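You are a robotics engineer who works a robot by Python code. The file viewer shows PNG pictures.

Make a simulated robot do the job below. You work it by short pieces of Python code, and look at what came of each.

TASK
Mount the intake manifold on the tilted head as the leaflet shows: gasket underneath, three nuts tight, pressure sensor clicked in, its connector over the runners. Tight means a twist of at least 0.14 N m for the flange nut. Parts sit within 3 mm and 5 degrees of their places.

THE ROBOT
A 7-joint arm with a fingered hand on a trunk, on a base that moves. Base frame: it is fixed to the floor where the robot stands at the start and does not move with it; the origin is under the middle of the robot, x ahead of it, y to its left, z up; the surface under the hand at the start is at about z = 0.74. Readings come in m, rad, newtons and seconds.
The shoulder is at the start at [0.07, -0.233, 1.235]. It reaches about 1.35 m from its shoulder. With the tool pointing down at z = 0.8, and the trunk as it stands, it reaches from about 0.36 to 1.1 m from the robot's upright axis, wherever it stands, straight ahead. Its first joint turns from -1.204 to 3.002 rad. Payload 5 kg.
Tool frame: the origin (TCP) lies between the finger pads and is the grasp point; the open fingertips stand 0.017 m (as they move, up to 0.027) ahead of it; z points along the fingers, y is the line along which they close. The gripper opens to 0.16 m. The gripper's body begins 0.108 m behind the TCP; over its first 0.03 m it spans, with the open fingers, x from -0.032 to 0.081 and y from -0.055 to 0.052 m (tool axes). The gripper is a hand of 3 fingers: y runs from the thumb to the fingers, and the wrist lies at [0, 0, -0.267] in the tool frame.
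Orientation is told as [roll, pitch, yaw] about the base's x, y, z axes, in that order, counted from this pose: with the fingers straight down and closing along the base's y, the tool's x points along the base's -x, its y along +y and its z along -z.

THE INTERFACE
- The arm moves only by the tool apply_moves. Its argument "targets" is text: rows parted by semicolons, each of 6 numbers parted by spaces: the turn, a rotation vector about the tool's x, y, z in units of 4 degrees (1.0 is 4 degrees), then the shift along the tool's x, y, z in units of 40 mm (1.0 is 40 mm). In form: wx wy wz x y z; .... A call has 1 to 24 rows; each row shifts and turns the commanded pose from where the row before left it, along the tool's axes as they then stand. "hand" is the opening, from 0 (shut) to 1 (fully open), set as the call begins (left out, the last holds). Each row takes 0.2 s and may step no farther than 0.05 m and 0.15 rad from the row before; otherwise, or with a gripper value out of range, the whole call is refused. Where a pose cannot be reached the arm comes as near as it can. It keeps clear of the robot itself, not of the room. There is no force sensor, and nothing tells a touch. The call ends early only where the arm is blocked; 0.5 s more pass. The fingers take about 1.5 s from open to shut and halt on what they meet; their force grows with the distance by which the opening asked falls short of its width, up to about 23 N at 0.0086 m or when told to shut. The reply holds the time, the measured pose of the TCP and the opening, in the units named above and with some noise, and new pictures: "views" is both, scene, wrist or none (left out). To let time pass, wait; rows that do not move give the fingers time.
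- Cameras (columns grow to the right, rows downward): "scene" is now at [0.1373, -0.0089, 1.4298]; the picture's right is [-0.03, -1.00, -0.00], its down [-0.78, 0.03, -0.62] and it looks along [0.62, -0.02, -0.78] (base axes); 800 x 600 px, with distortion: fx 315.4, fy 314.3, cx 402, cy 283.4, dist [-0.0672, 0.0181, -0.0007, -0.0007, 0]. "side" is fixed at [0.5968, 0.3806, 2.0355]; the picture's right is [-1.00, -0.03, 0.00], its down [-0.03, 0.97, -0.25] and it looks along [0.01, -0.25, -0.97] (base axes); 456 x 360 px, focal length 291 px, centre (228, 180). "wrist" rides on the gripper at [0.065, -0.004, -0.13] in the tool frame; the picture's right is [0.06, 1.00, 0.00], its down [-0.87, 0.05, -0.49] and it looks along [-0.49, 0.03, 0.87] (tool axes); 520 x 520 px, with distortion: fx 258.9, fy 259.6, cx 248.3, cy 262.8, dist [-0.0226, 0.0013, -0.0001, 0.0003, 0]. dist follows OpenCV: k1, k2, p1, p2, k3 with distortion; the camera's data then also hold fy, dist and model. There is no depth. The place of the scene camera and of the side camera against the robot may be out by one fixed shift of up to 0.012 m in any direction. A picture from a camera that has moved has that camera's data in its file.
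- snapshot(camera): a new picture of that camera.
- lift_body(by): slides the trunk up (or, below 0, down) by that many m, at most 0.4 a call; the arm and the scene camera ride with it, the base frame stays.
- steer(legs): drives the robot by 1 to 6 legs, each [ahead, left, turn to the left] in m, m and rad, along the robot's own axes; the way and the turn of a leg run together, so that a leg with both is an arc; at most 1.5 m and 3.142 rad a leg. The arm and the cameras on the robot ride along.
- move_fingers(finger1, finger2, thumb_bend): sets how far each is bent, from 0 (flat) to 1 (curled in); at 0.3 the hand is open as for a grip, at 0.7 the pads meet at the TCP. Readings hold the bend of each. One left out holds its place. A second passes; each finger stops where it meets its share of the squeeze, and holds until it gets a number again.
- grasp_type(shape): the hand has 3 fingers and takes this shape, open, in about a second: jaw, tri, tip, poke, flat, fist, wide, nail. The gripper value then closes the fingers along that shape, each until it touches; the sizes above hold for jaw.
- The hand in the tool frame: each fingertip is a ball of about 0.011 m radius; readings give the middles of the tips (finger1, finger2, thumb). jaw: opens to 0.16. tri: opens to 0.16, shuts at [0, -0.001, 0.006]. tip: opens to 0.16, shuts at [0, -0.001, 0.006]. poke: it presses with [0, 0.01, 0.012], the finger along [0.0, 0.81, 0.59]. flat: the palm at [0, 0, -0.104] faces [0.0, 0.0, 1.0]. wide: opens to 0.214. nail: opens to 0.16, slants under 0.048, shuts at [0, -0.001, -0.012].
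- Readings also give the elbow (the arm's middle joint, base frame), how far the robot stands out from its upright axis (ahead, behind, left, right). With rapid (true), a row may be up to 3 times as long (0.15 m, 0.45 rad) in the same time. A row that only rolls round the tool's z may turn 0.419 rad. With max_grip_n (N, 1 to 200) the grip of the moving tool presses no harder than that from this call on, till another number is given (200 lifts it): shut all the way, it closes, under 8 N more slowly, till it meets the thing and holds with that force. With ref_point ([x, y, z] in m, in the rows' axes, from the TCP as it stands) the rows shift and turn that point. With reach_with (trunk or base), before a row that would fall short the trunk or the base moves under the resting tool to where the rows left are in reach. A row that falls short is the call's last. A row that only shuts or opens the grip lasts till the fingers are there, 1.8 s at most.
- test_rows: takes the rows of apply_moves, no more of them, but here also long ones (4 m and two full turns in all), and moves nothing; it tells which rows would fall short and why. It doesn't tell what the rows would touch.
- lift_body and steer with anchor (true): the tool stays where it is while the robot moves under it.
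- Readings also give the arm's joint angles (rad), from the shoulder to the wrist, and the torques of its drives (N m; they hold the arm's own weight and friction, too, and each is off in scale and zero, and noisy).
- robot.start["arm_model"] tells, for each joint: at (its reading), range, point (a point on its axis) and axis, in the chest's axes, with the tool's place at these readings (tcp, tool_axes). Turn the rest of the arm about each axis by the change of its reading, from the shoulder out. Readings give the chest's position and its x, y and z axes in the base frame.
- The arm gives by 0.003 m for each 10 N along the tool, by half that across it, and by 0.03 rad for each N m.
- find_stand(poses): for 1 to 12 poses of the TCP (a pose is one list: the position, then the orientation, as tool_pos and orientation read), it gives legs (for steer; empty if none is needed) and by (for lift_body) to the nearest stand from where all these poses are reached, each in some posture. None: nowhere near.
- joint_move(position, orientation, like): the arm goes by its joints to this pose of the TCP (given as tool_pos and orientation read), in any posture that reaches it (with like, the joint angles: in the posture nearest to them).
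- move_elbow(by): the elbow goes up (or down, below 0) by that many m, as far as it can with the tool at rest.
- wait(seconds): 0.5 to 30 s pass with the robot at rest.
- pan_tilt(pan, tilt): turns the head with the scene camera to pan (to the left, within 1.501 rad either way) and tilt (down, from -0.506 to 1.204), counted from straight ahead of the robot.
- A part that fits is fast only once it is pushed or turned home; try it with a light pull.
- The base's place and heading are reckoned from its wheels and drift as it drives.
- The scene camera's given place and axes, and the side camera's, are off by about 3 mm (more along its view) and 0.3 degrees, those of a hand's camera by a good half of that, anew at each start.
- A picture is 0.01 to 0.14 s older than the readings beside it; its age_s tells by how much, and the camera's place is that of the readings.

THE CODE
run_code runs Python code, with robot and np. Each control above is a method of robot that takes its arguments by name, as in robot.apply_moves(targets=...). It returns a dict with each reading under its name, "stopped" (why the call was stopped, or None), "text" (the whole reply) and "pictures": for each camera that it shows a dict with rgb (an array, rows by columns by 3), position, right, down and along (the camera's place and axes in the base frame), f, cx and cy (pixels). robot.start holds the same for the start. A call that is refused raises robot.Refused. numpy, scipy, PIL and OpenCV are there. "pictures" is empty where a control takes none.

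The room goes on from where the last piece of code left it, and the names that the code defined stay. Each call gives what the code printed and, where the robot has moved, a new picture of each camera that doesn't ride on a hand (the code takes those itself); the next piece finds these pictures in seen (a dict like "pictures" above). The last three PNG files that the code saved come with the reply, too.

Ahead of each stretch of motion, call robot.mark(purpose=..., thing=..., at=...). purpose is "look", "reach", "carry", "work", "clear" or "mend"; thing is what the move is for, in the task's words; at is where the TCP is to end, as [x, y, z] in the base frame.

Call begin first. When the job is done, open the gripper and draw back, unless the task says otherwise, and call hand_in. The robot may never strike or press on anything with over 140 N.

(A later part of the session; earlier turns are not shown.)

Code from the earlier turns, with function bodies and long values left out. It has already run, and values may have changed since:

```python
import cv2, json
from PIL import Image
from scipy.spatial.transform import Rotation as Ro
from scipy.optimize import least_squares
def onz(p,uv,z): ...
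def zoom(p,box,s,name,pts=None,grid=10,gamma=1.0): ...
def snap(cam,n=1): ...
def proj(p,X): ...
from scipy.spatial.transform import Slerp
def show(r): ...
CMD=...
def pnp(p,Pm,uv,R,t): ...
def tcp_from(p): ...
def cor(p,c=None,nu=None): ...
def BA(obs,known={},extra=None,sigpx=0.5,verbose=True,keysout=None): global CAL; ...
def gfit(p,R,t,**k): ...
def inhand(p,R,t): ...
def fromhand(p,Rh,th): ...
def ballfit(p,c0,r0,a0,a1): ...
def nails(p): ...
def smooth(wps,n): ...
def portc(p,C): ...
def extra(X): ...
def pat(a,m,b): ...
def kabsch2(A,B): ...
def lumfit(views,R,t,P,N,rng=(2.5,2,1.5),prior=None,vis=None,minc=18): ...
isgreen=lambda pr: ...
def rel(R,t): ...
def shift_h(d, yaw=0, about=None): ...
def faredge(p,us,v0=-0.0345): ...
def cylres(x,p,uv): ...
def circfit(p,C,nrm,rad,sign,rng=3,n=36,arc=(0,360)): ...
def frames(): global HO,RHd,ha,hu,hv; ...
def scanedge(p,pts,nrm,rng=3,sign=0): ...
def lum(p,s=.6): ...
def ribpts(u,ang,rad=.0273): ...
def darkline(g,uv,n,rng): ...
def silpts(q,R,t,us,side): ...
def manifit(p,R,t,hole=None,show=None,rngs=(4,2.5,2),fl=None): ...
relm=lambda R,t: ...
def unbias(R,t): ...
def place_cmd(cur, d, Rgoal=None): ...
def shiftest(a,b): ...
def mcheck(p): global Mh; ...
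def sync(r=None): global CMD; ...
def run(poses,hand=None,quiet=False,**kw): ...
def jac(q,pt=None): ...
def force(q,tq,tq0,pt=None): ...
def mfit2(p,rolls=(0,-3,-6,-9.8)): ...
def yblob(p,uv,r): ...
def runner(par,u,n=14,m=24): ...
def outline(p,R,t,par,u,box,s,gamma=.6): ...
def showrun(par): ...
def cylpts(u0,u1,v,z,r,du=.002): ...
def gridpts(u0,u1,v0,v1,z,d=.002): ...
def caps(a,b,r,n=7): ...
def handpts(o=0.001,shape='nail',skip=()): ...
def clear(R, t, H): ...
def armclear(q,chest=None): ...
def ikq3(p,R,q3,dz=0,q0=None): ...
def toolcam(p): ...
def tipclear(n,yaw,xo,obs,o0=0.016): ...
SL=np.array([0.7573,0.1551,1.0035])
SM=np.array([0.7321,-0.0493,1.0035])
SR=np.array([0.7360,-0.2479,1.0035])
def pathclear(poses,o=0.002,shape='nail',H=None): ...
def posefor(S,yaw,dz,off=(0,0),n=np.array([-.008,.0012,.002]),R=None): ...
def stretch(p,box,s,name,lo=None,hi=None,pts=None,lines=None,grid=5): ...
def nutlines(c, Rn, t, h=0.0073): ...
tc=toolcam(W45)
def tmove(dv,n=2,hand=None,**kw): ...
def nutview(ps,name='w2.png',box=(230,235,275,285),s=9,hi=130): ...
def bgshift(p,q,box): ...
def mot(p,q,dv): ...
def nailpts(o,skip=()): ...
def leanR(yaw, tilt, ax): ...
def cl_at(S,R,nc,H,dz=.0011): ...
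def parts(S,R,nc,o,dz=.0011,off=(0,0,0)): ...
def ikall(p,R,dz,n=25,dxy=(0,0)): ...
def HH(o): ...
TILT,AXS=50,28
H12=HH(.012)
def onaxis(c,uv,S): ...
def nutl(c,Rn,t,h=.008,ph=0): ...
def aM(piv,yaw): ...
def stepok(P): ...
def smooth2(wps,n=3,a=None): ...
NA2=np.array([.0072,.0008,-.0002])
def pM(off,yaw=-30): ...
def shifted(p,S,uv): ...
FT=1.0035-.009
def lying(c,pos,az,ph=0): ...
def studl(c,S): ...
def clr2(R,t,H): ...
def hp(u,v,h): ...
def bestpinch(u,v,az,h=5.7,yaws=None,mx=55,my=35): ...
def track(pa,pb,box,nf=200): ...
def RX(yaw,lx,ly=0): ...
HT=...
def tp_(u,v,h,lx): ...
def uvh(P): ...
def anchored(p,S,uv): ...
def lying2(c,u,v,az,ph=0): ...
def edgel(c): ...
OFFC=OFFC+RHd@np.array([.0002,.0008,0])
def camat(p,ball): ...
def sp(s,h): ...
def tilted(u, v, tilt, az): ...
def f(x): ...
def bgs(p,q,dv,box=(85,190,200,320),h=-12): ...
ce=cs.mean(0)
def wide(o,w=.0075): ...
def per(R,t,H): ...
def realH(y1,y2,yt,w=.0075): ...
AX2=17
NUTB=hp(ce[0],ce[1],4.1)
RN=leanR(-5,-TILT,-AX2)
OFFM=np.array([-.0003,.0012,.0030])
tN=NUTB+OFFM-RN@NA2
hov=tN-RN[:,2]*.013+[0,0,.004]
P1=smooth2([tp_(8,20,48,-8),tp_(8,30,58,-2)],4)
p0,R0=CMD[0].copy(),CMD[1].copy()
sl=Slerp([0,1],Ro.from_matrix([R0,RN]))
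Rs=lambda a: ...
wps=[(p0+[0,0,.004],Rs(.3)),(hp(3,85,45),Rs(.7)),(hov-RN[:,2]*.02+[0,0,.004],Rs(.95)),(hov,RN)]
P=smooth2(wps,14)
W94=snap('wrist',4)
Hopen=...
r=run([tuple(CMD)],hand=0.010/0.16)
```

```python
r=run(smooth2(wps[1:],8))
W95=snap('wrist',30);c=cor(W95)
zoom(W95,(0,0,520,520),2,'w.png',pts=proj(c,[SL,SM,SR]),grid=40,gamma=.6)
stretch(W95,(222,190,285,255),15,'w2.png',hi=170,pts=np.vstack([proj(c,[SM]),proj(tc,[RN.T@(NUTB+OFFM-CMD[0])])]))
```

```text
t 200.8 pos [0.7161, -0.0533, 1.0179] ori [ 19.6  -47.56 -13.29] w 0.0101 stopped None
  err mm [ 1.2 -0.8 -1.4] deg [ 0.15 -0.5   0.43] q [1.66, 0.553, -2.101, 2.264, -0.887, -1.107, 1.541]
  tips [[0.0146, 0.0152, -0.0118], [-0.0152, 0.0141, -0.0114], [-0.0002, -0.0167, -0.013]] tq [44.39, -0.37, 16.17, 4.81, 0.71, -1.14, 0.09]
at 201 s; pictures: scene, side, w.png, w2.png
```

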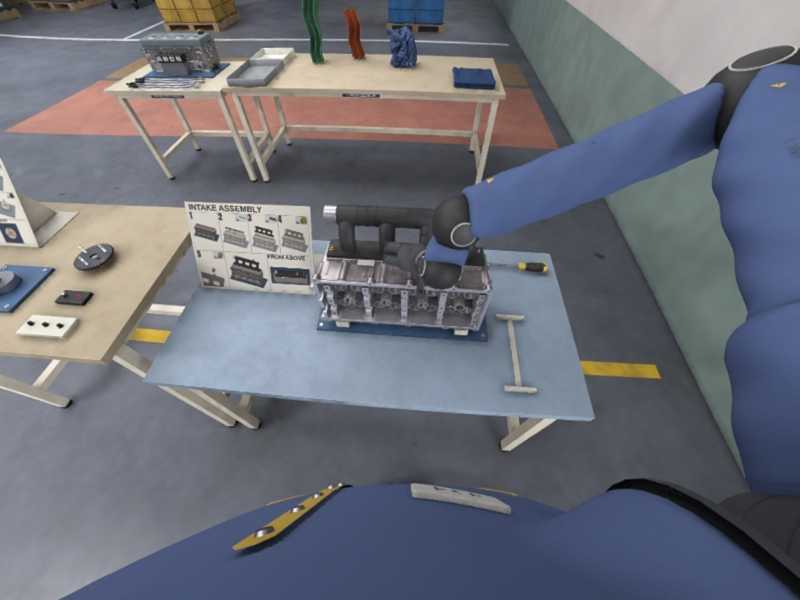

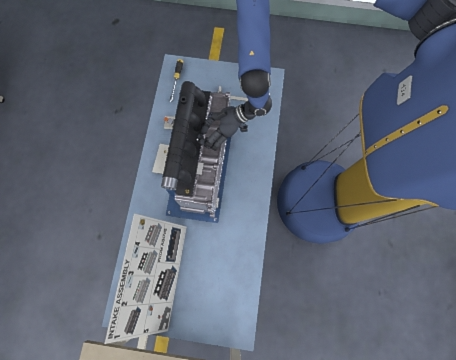

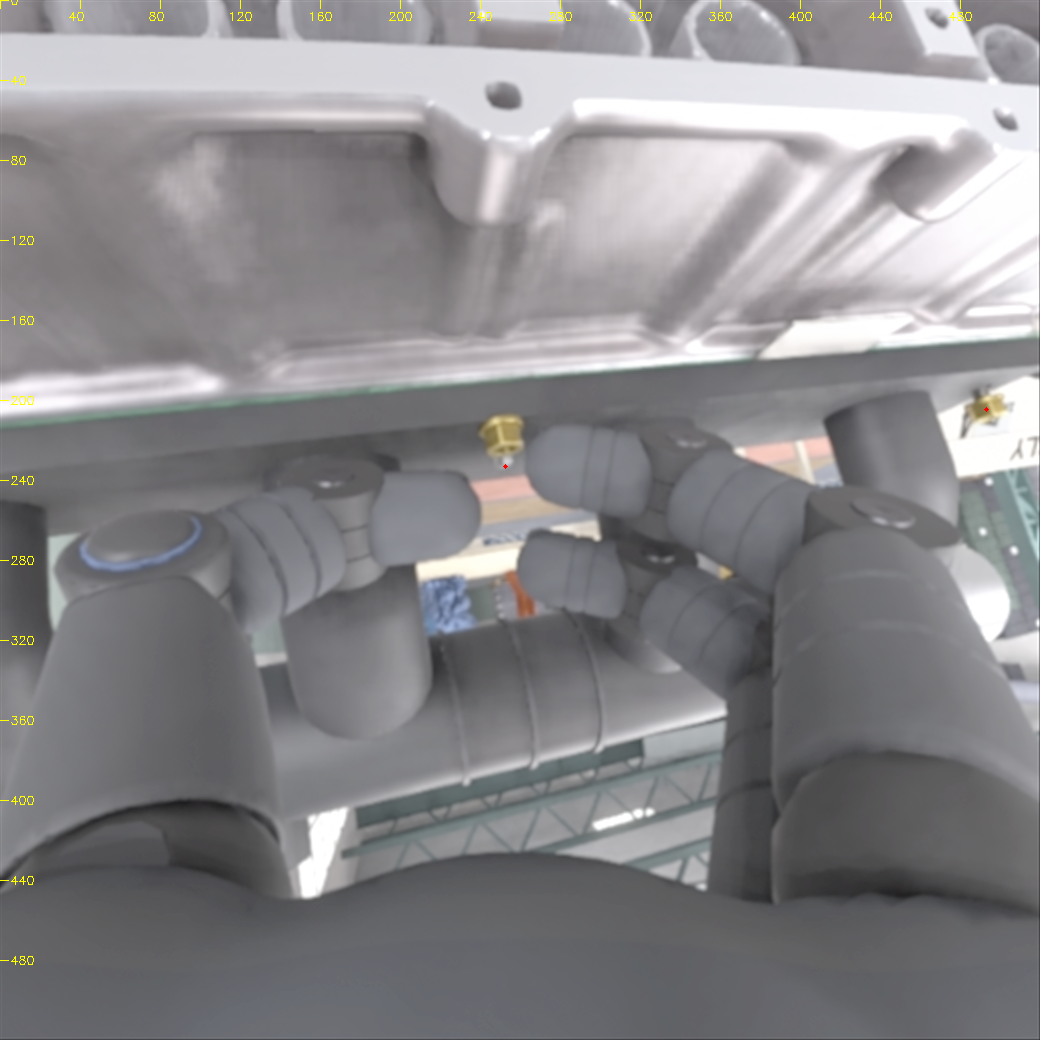

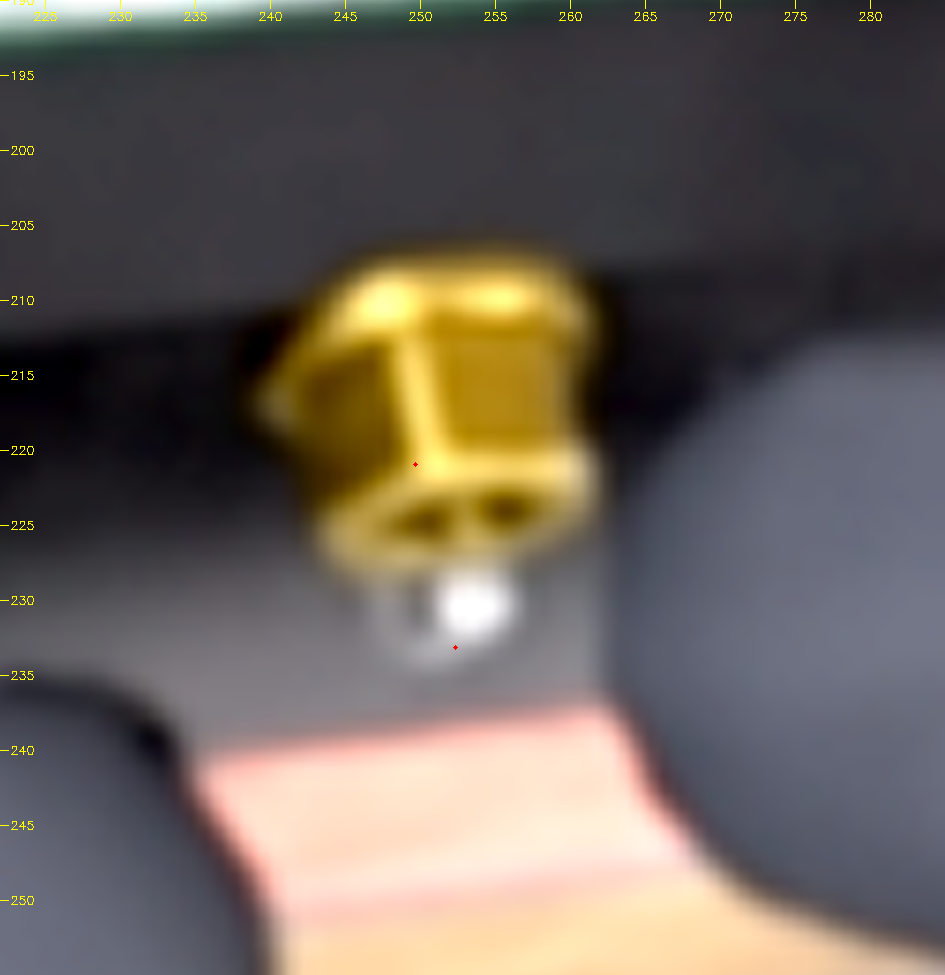

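```python
stretch(W95,(474,188,514,224),20,'w2.png',hi=230,pts=proj(cor(W95),[SL+[0,0,-.0038],SL+[0,0,.0042]]))
def solvecam(p,obs,wr=1.5,wp=.3):
    c0=cor(p)
    def mk(x):
        c=dict(c0);c['position']=c0['position']+x[:3]*1e-3
        R2=np.array([c0['right'],c0['down'],c0['along']])@Ro.from_rotvec(np.radians(x[3:])).as_matrix().T
        c['right'],c['down'],c['along']=R2;return c
    s=least_squares(lambda x:np.r_[np.concatenate([(proj(mk(x),P)-uv)/.4 for P,uv in obs]),x[:3]*wp,x[3:]/.15],np.zeros(6))
    tp,Rt=tcp_from(p);dR=Ro.from_rotvec(np.radians(s.x[3:])).as_matrix()
    o=p['position'];Rt2=dR@Rt;tp2=o+s.x[:3]*1e-3+dR@(tp-o)
    print('corr',s.x.round(2),'res',(s.fun[:2*len(obs)]*.4).round(2));return mk(s.x),tp2,Rt2
```

```text
at 201 s; pictures: w2.png
```

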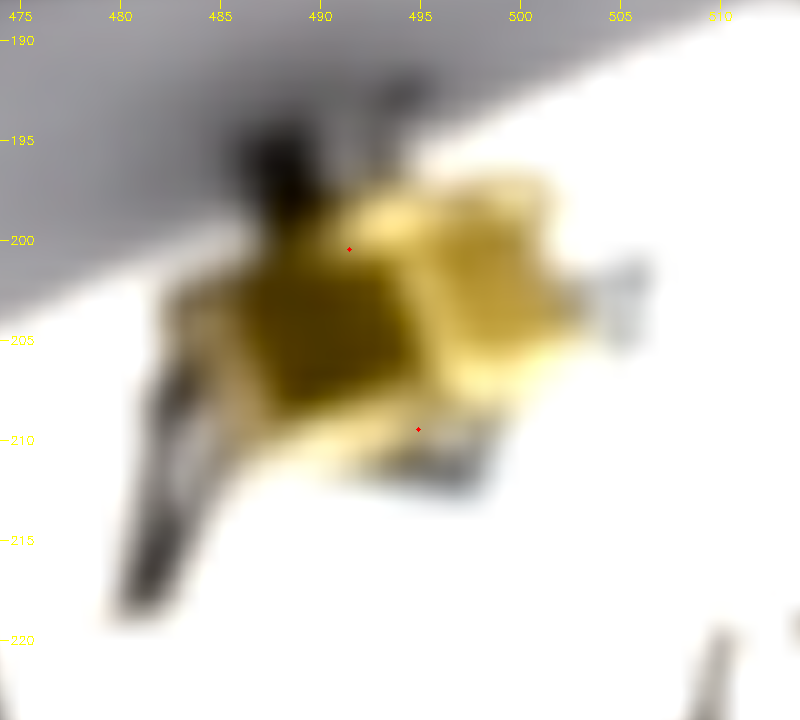

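```python
c95,tp,Rt=solvecam(W95,[(SM,np.array([251.4,232.0])),(SL+[0,0,-.0032],np.array([492.2,200.5])),(SL+[0,0,.0042],np.array([495,208.8]))])
print('cmd-true',((CMD[0]-tp)*1e3).round(1),'rot',np.degrees(Ro.from_matrix(Rt@CMD[1].T).as_rotvec()).round(2))
print('nut top from this view',uvh(onz(c95,np.array([252.3,224.2]),FT+.008)),'by axis',uvh(onaxis(c95,[252.3,224.2],NUTB)))
Nw=onaxis(c95,[251.5,218.6],NUTB);print(uvh(Nw),(Rt.T@(Nw-tp)*1e3).round(1),(RN.T@(NUTB+OFFM-CMD[0])*1e3).round(1))
print(proj(tc,[NA2,NA2+RN.T@np.array([0,0,.004])]))
```

```text
corr [ 0.92  0.6   0.5  -0.06 -0.    0.01] res [ 0.02  0.07 -0.21 -0.08  0.19 -0.01]
cmd-true [-1.2  2.1  2. ] rot [ 0.13 -0.38  0.33]
nut top from this view [ 1.3 24.9  7.6] by axis [ 1.4 25.2  7.7]
[ 1.2 25.3  4.2] [11.6  0.9 15.3] [10.1 -0.1 15.4]
[[251.0492 236.1289]
 [252.3748 243.0915]]
at 201 s; pictures: none, as the robot has not moved
```

```python
nT=Rt.T@(Nw-tp);NBc=CMD[0]+RN@nT;SMc=CMD[0]+RN@(Rt.T@(SM-tp))
t=NBc-RN@NA2
r=run(smooth2([(t+[0,0,.003]-RN[:,2]*.003,RN),(t,RN)],5))
W96=snap('wrist',30)
stretch(W96,(222,205,285,265),15,'w2.png',hi=170,pts=proj(tc,[NA2,NA2+RN.T@np.array([0,0,.004]),RN.T@(SMc-CMD[0])]))
```

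```text
t 202.1 pos [0.7239, -0.0499, 1.0046] ori [ 19.25 -47.67 -13.18] w 0.0101 stopped None
  err mm [ 0.3 -0.7 -1.5] deg [-0.1  -0.56  0.29] q [1.639, 0.553, -2.105, 2.232, -0.829, -1.11, 1.477]
  tips [[0.0146, 0.0152, -0.0118], [-0.0152, 0.0141, -0.0114], [-0.0002, -0.0167, -0.013]] tq [43.43, 1.0, 16.1, 3.38, 1.13, -1.02, 0.1]
at 202 s; pictures: scene, side, w2.png
```

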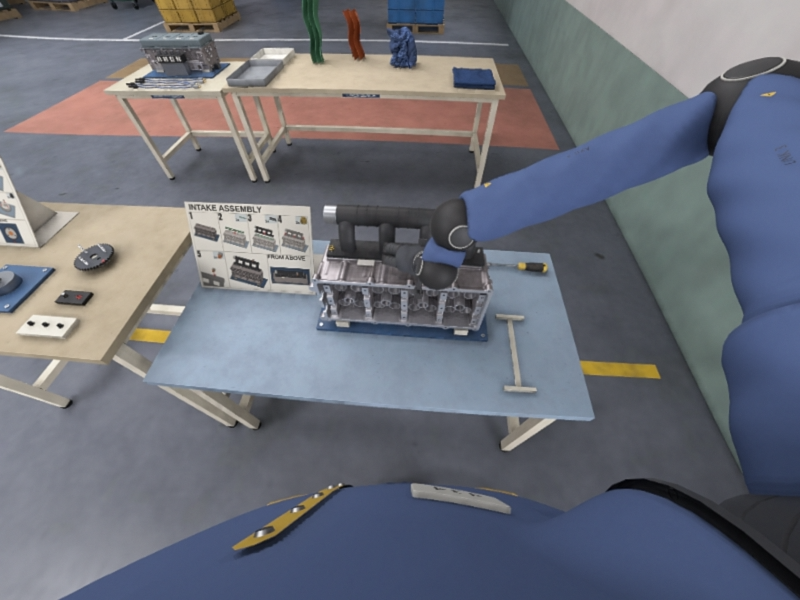

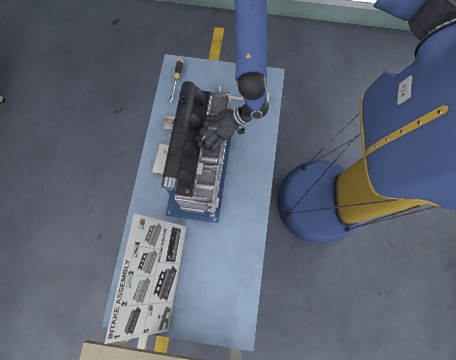

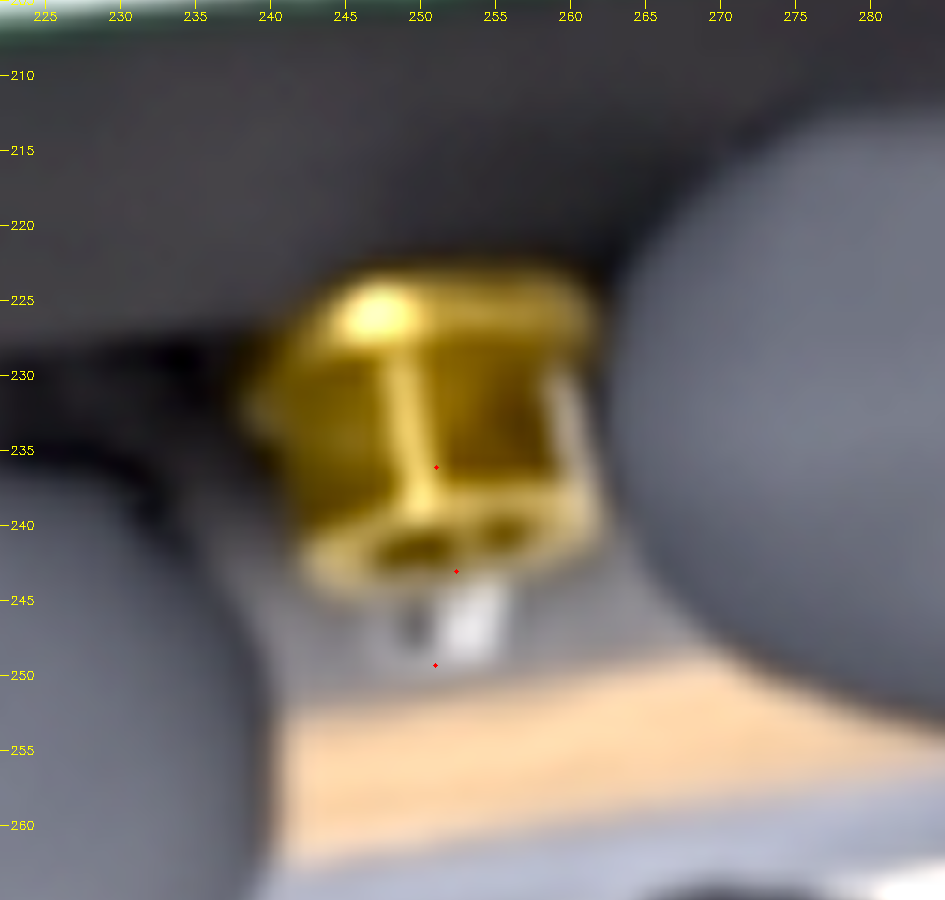

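```python
r=run([(CMD[0]+[0,0,-.0011],RN)])
W97=snap('wrist',30)
print(bgshift(W96,W97,(215,150,330,215)),bgshift(W96,W97,(238,220,262,250)))
Image.fromarray(np.hstack([stretch(p,(228,212,278,262),12,None,hi=170) for p in(W96,W97)])).save('w2.png')
```

```text
t 202.7 pos [0.7258, -0.0509, 1.0045] ori [ 19.08 -47.61 -13.18] w 0.0101 stopped None
  err mm [ 2.2 -1.7 -0.5] deg [-0.2  -0.48  0.16] q [1.637, 0.552, -2.105, 2.231, -0.831, -1.108, 1.477]
  tips [[0.0146, 0.0152, -0.0118], [-0.0152, 0.0141, -0.0114], [-0.0002, -0.0167, -0.013]] tq [42.41, -0.84, 15.35, 3.74, 1.21, -0.55, 0.09]
(array([1.14, 0.86]), 0.996) (array([0.7 , 0.95]), 0.985)
at 203 s; pictures: scene, side, w2.png
```

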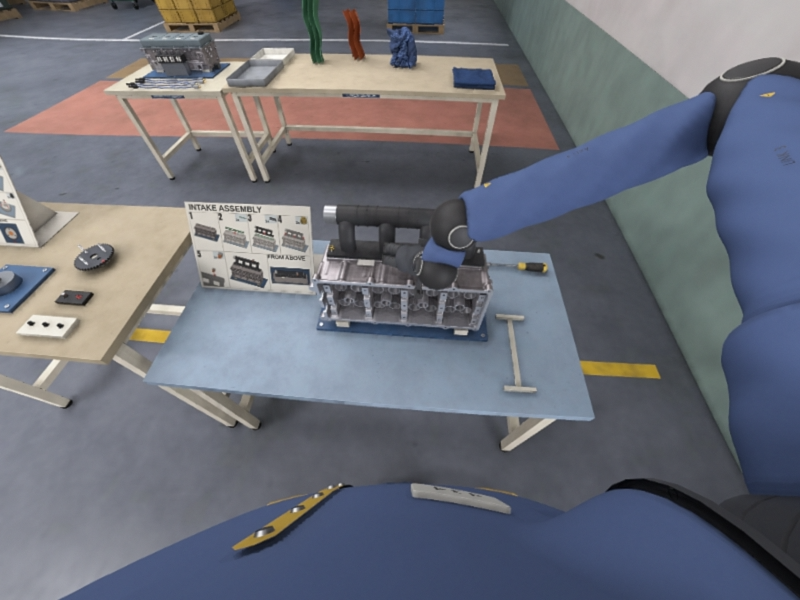

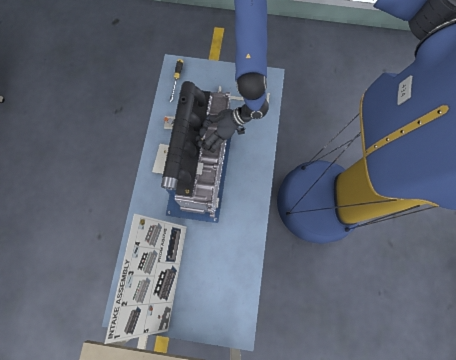

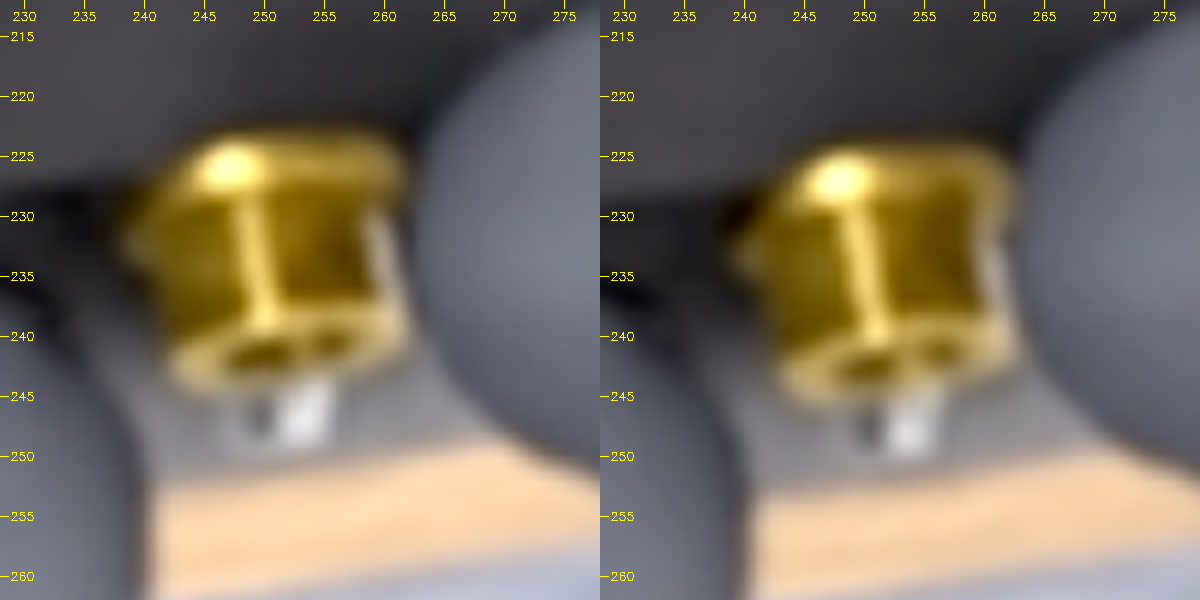

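```python
t=CMD[0]+[0,0,.0004]
r=run([(t,RN),(t,RN)],hand=0.0,max_grip_n=3)
W98=snap('wrist',30)
Image.fromarray(np.hstack([stretch(p,(228,212,278,262),12,None,hi=170) for p in(W97,W98)])).save('w2.png')
```

```text
t 203.8 pos [0.7247, -0.0497, 1.0042] ori [ 19.37 -47.44 -13.06] w 0.0001 stopped None
  err mm [ 1.1 -0.5 -1.2] deg [ 0.03 -0.35  0.49] q [1.637, 0.555, -2.107, 2.232, -0.819, -1.108, 1.464]
  tips [[0.0157, 0.0105, -0.0116], [-0.0151, 0.0093, -0.0119], [-0.0004, -0.0111, -0.0135]] tq [44.16, 0.84, 16.41, 4.34, 0.88, -0.93, 0.06]
at 204 s; pictures: scene, side, w2.png
```

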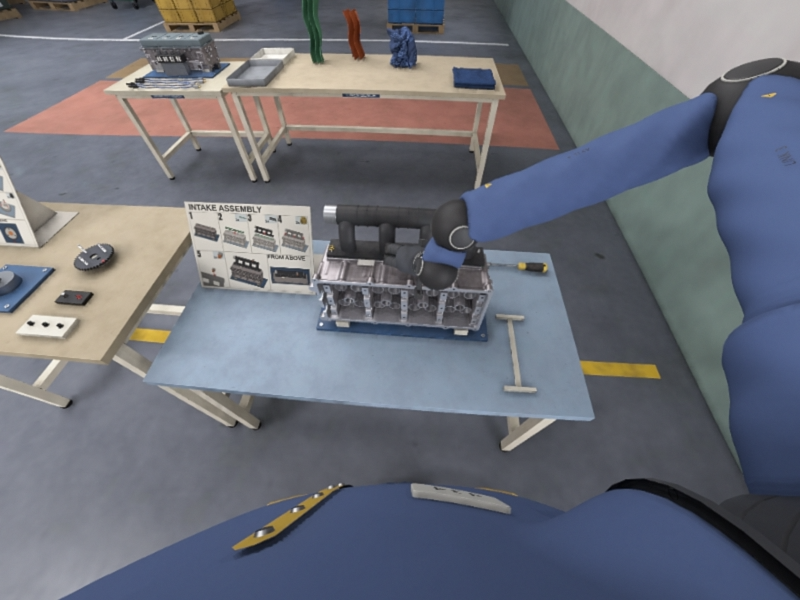

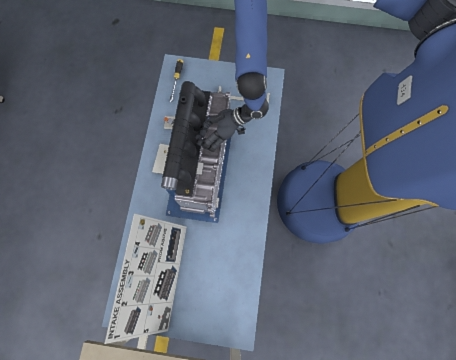

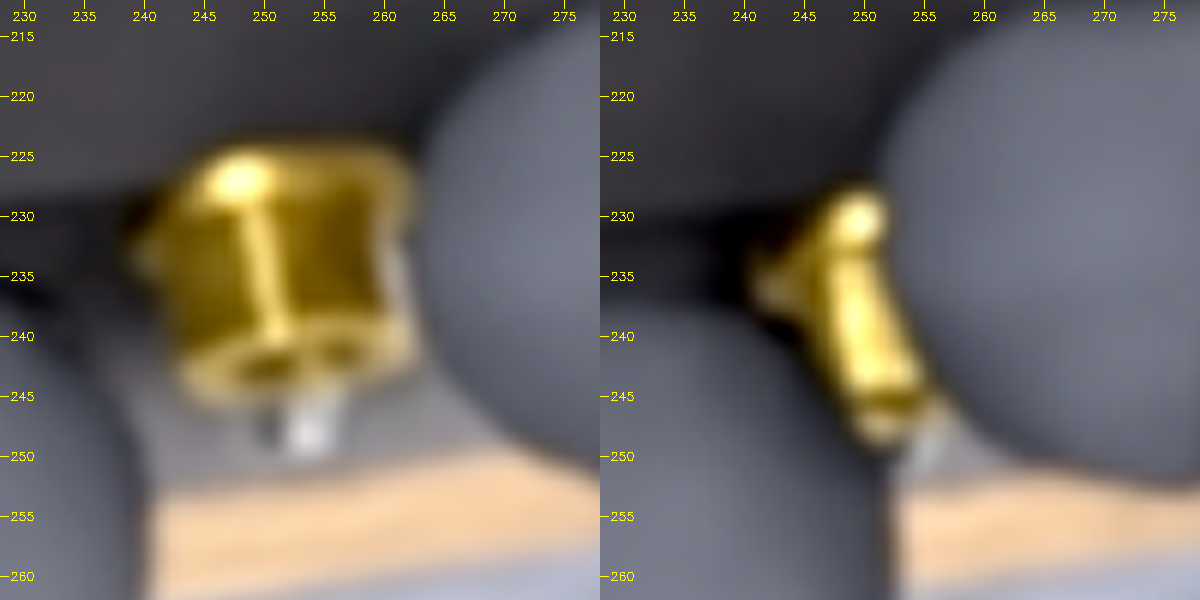

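```python
W98=snap('wrist',50);D98=snap('side',30)
print(bgshift(W97,W98,(215,150,330,210)),bgshift(W97,W98,(470,185,520,225)))
Image.fromarray(np.hstack([stretch(p,(234,218,268,258),17,None,hi=200) for p in(W97,W98)])).save('w2.png')
stretch(D98,(185,125,215,155),24,'d.png',hi=200,pts=proj(cor(D98),[SM]))
```

```text
(array([-0.4 ,  1.54]), 0.977) (array([-1.43,  1.06]), 0.995)
at 204 s; pictures: w2.png, d.png
```

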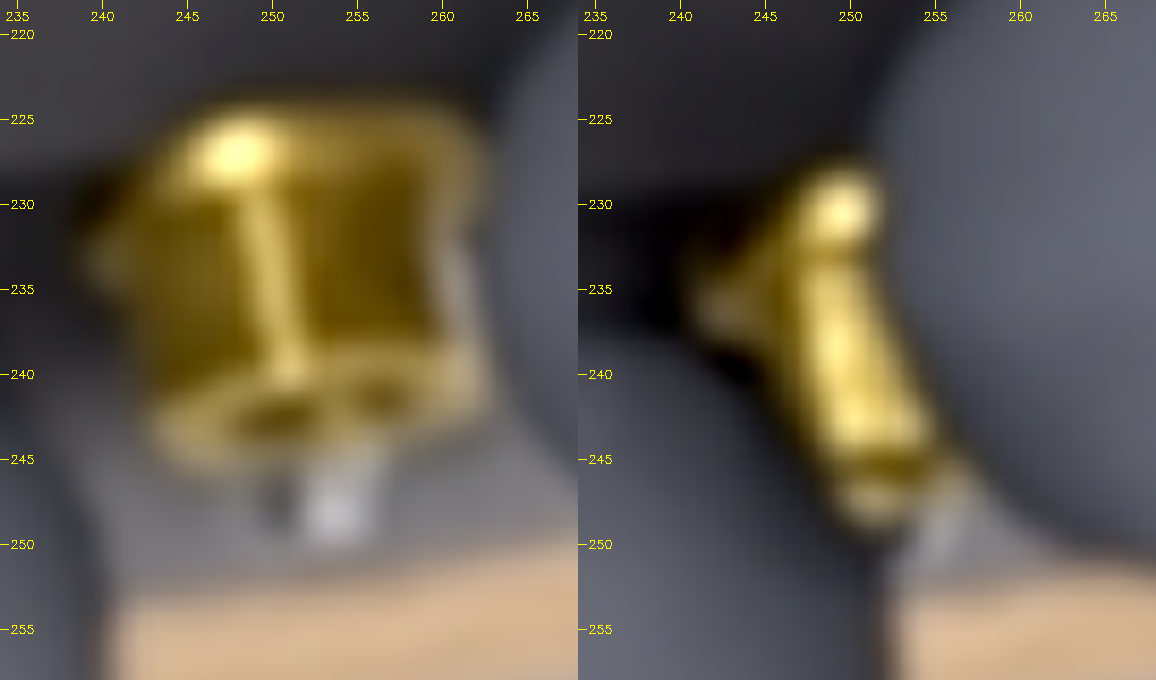

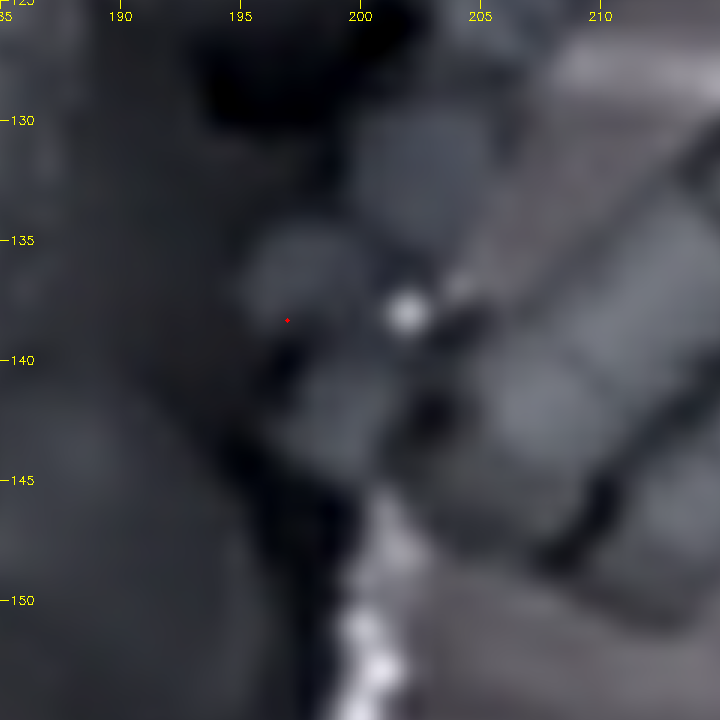

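```python
POSE_N=(CMD[0].copy(),CMD[1].copy())
r=run([(CMD[0]+[0,0,.002],RN)])
W99=snap('wrist',40)
print(bgshift(W98,W99,(215,150,330,210)))
Image.fromarray(np.hstack([stretch(p,(234,218,268,258),17,None,hi=200) for p in(W98,W99)])).save('w2.png')
```

```text
t 204.5 pos [0.7247, -0.0505, 1.005] ori [ 19.65 -47.5  -13.24] w 0.0001 stopped None
  err mm [ 1.1 -1.3 -2.4] deg [ 0.2  -0.45  0.53] q [1.637, 0.557, -2.105, 2.234, -0.819, -1.108, 1.464]
  tips [[0.0148, 0.0089, -0.011], [-0.0154, 0.0077, -0.0125], [0.0007, -0.01, -0.0145]] tq [44.67, -0.16, 17.09, 4.54, 0.92, -0.97, 0.15]
(array([ 0.01, -2.2 ]), 0.992)
at 205 s; pictures: scene, side, w2.png
```

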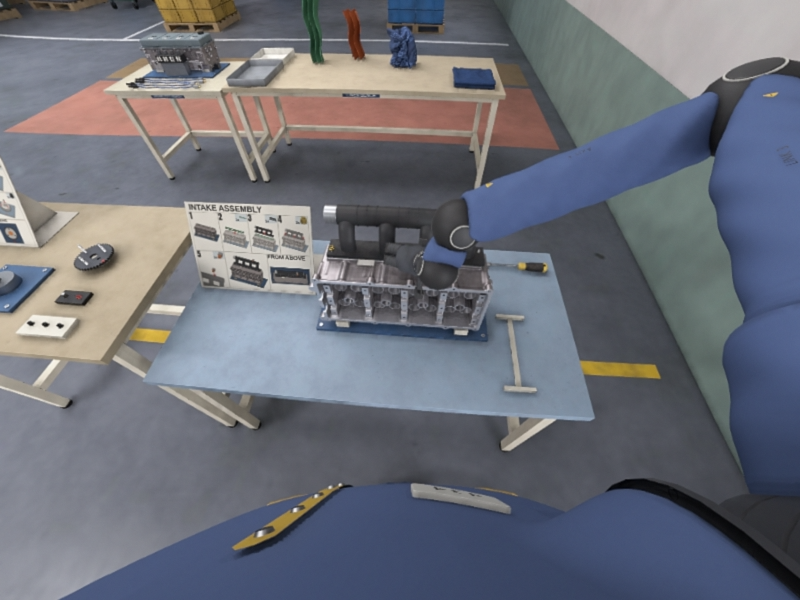

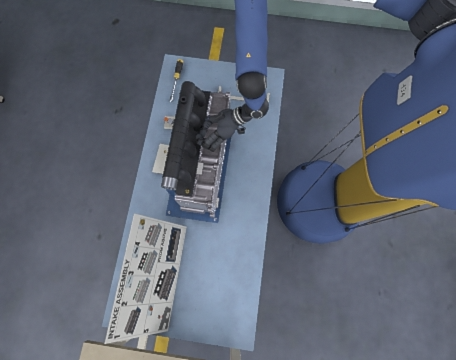

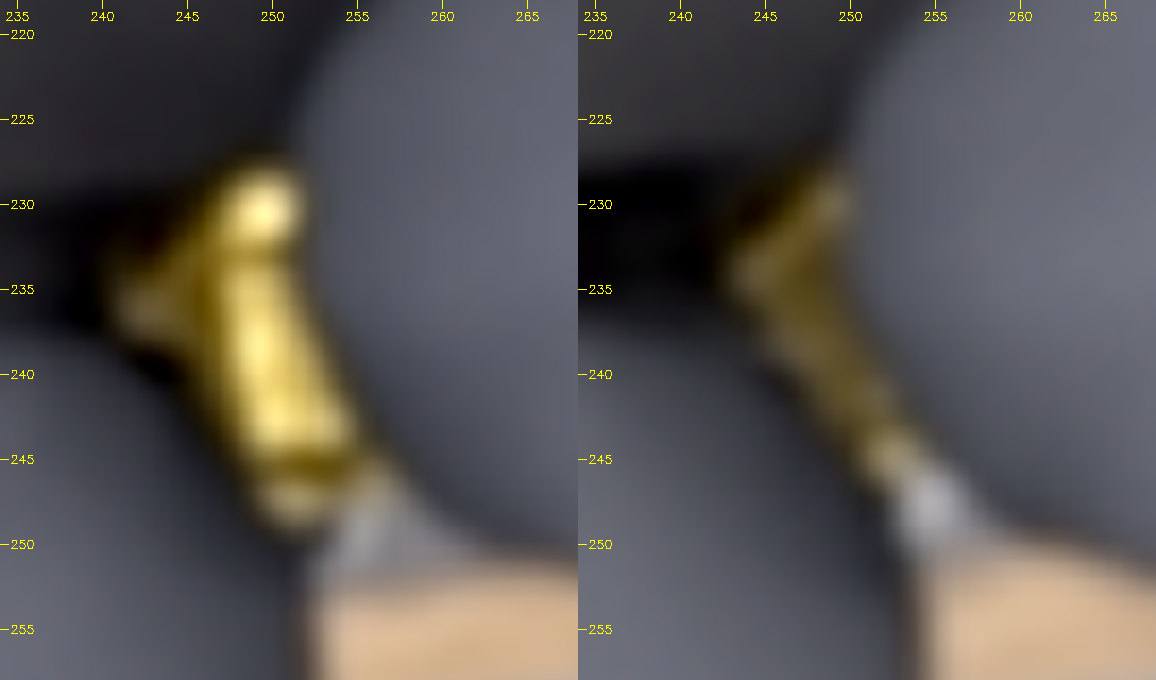

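```python
from PIL import Image
W100=snap('wrist',4); S100=snap('scene',2); D100=snap('side',2)
Image.fromarray(np.asarray(W100['rgb']).astype('uint8')).resize((1040,1040),Image.LANCZOS).save('w.png')
Image.fromarray(np.asarray(S100['rgb']).astype('uint8')).resize((1600,1200),Image.LANCZOS).save('s.png')
stretch(W100,(200,215,300,315),9,'w2.png')
```

```text
at 205 s; pictures: w.png, s.png, w2.png
```

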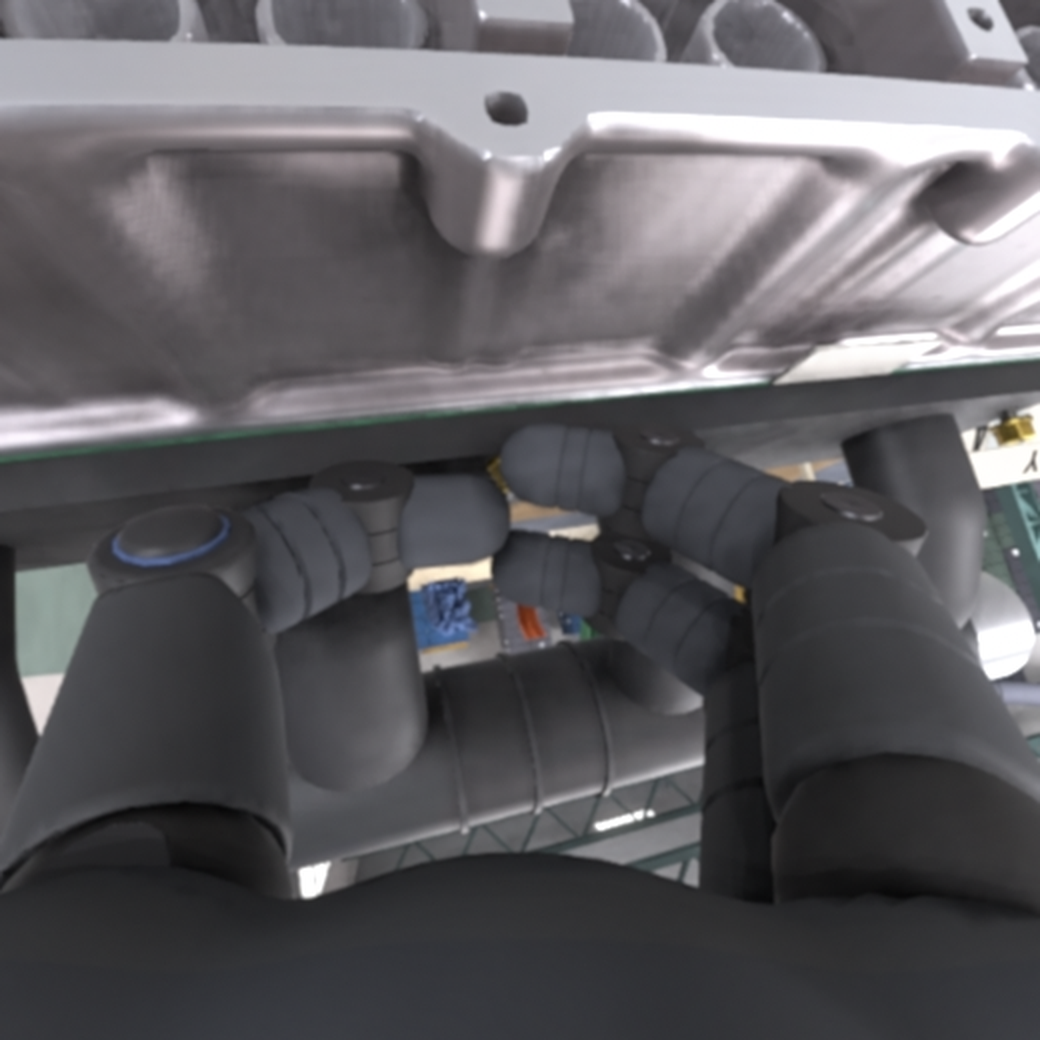

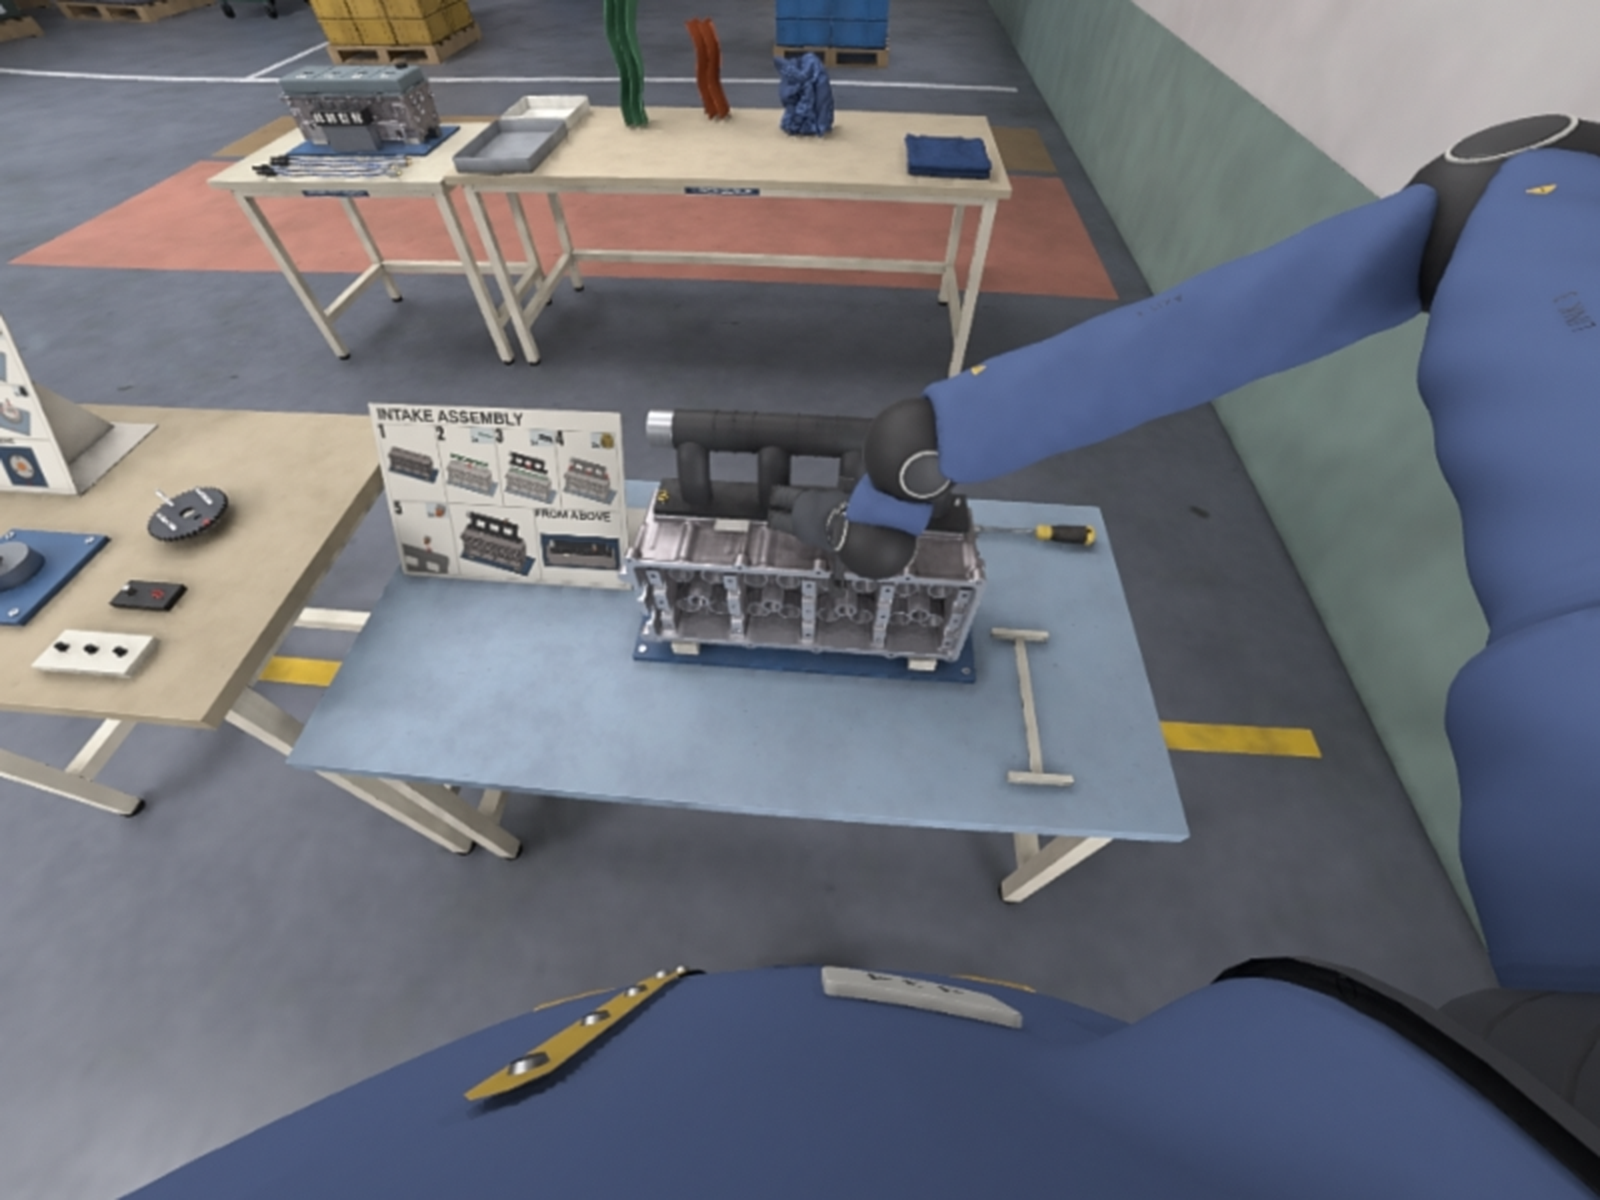

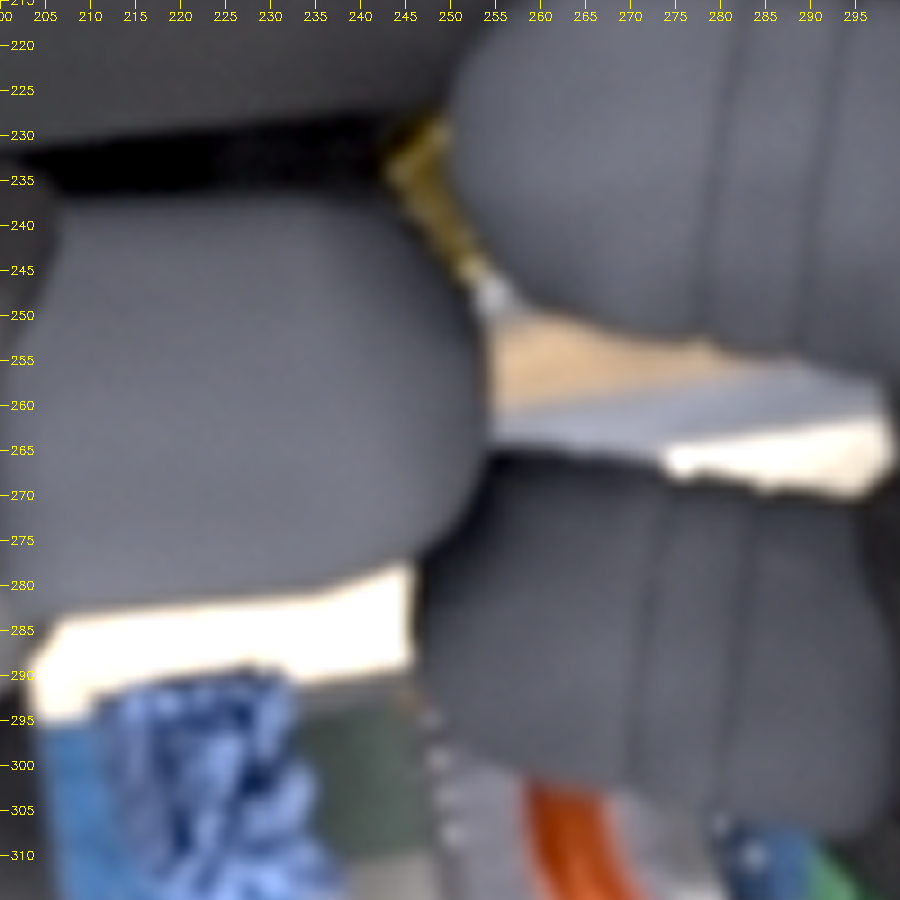

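```python
for i in range(41,101):
    p=globals().get('W%d'%i)
    if p is None: continue
    r=p['read']
    print(i,r.get('clock'),r.get('shape'),r.get('width'),(np.array(r['fingertips'])*1e3).round(1).tolist(),r['tool_pos'],np.degrees(r['orientation']).round(0))
```

```text
Traceback (most recent call last):
  File "code176", line 5, in <module>
    print(i,r.get('clock'),r.get('shape'),r.get('width'),(np.array(r['fingertips'])*1e3).round(1).tolist(),r['tool_pos'],np.degrees(r['orientation']).round(0))
                                                                   ~^^^^^^^^^^^^^^
KeyError: 'fingertips'
at 205 s; pictures: none, as the robot has not moved
```

```python
print(W100['read'], W100.keys())
ims=[]
for i in range(46,100):
    p=globals().get('W%d'%i)
    if p is None: continue
    c=stretch(p,(215,215,295,295),2.5,None,lo=5,hi=170,grid=1000)
    c=np.ascontiguousarray(c);cv2.putText(c,str(i),(5,25),0,.7,(0,255,0),2);ims.append(c)
while len(ims)%9: ims.append(ims[0]*0)
Image.fromarray(np.vstack([np.hstack(ims[i:i+9]) for i in range(0,len(ims),9)])).save('w2.png')
```

```text
{'stopped': None, 'taken': ''} dict_keys(['position', 'right', 'down', 'along', 'f', 'cx', 'cy', 'fy', 'dist', 'model', 'age_s', 'rgb', 'read', 'cam'])
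at 205 s; pictures: w2.png
```

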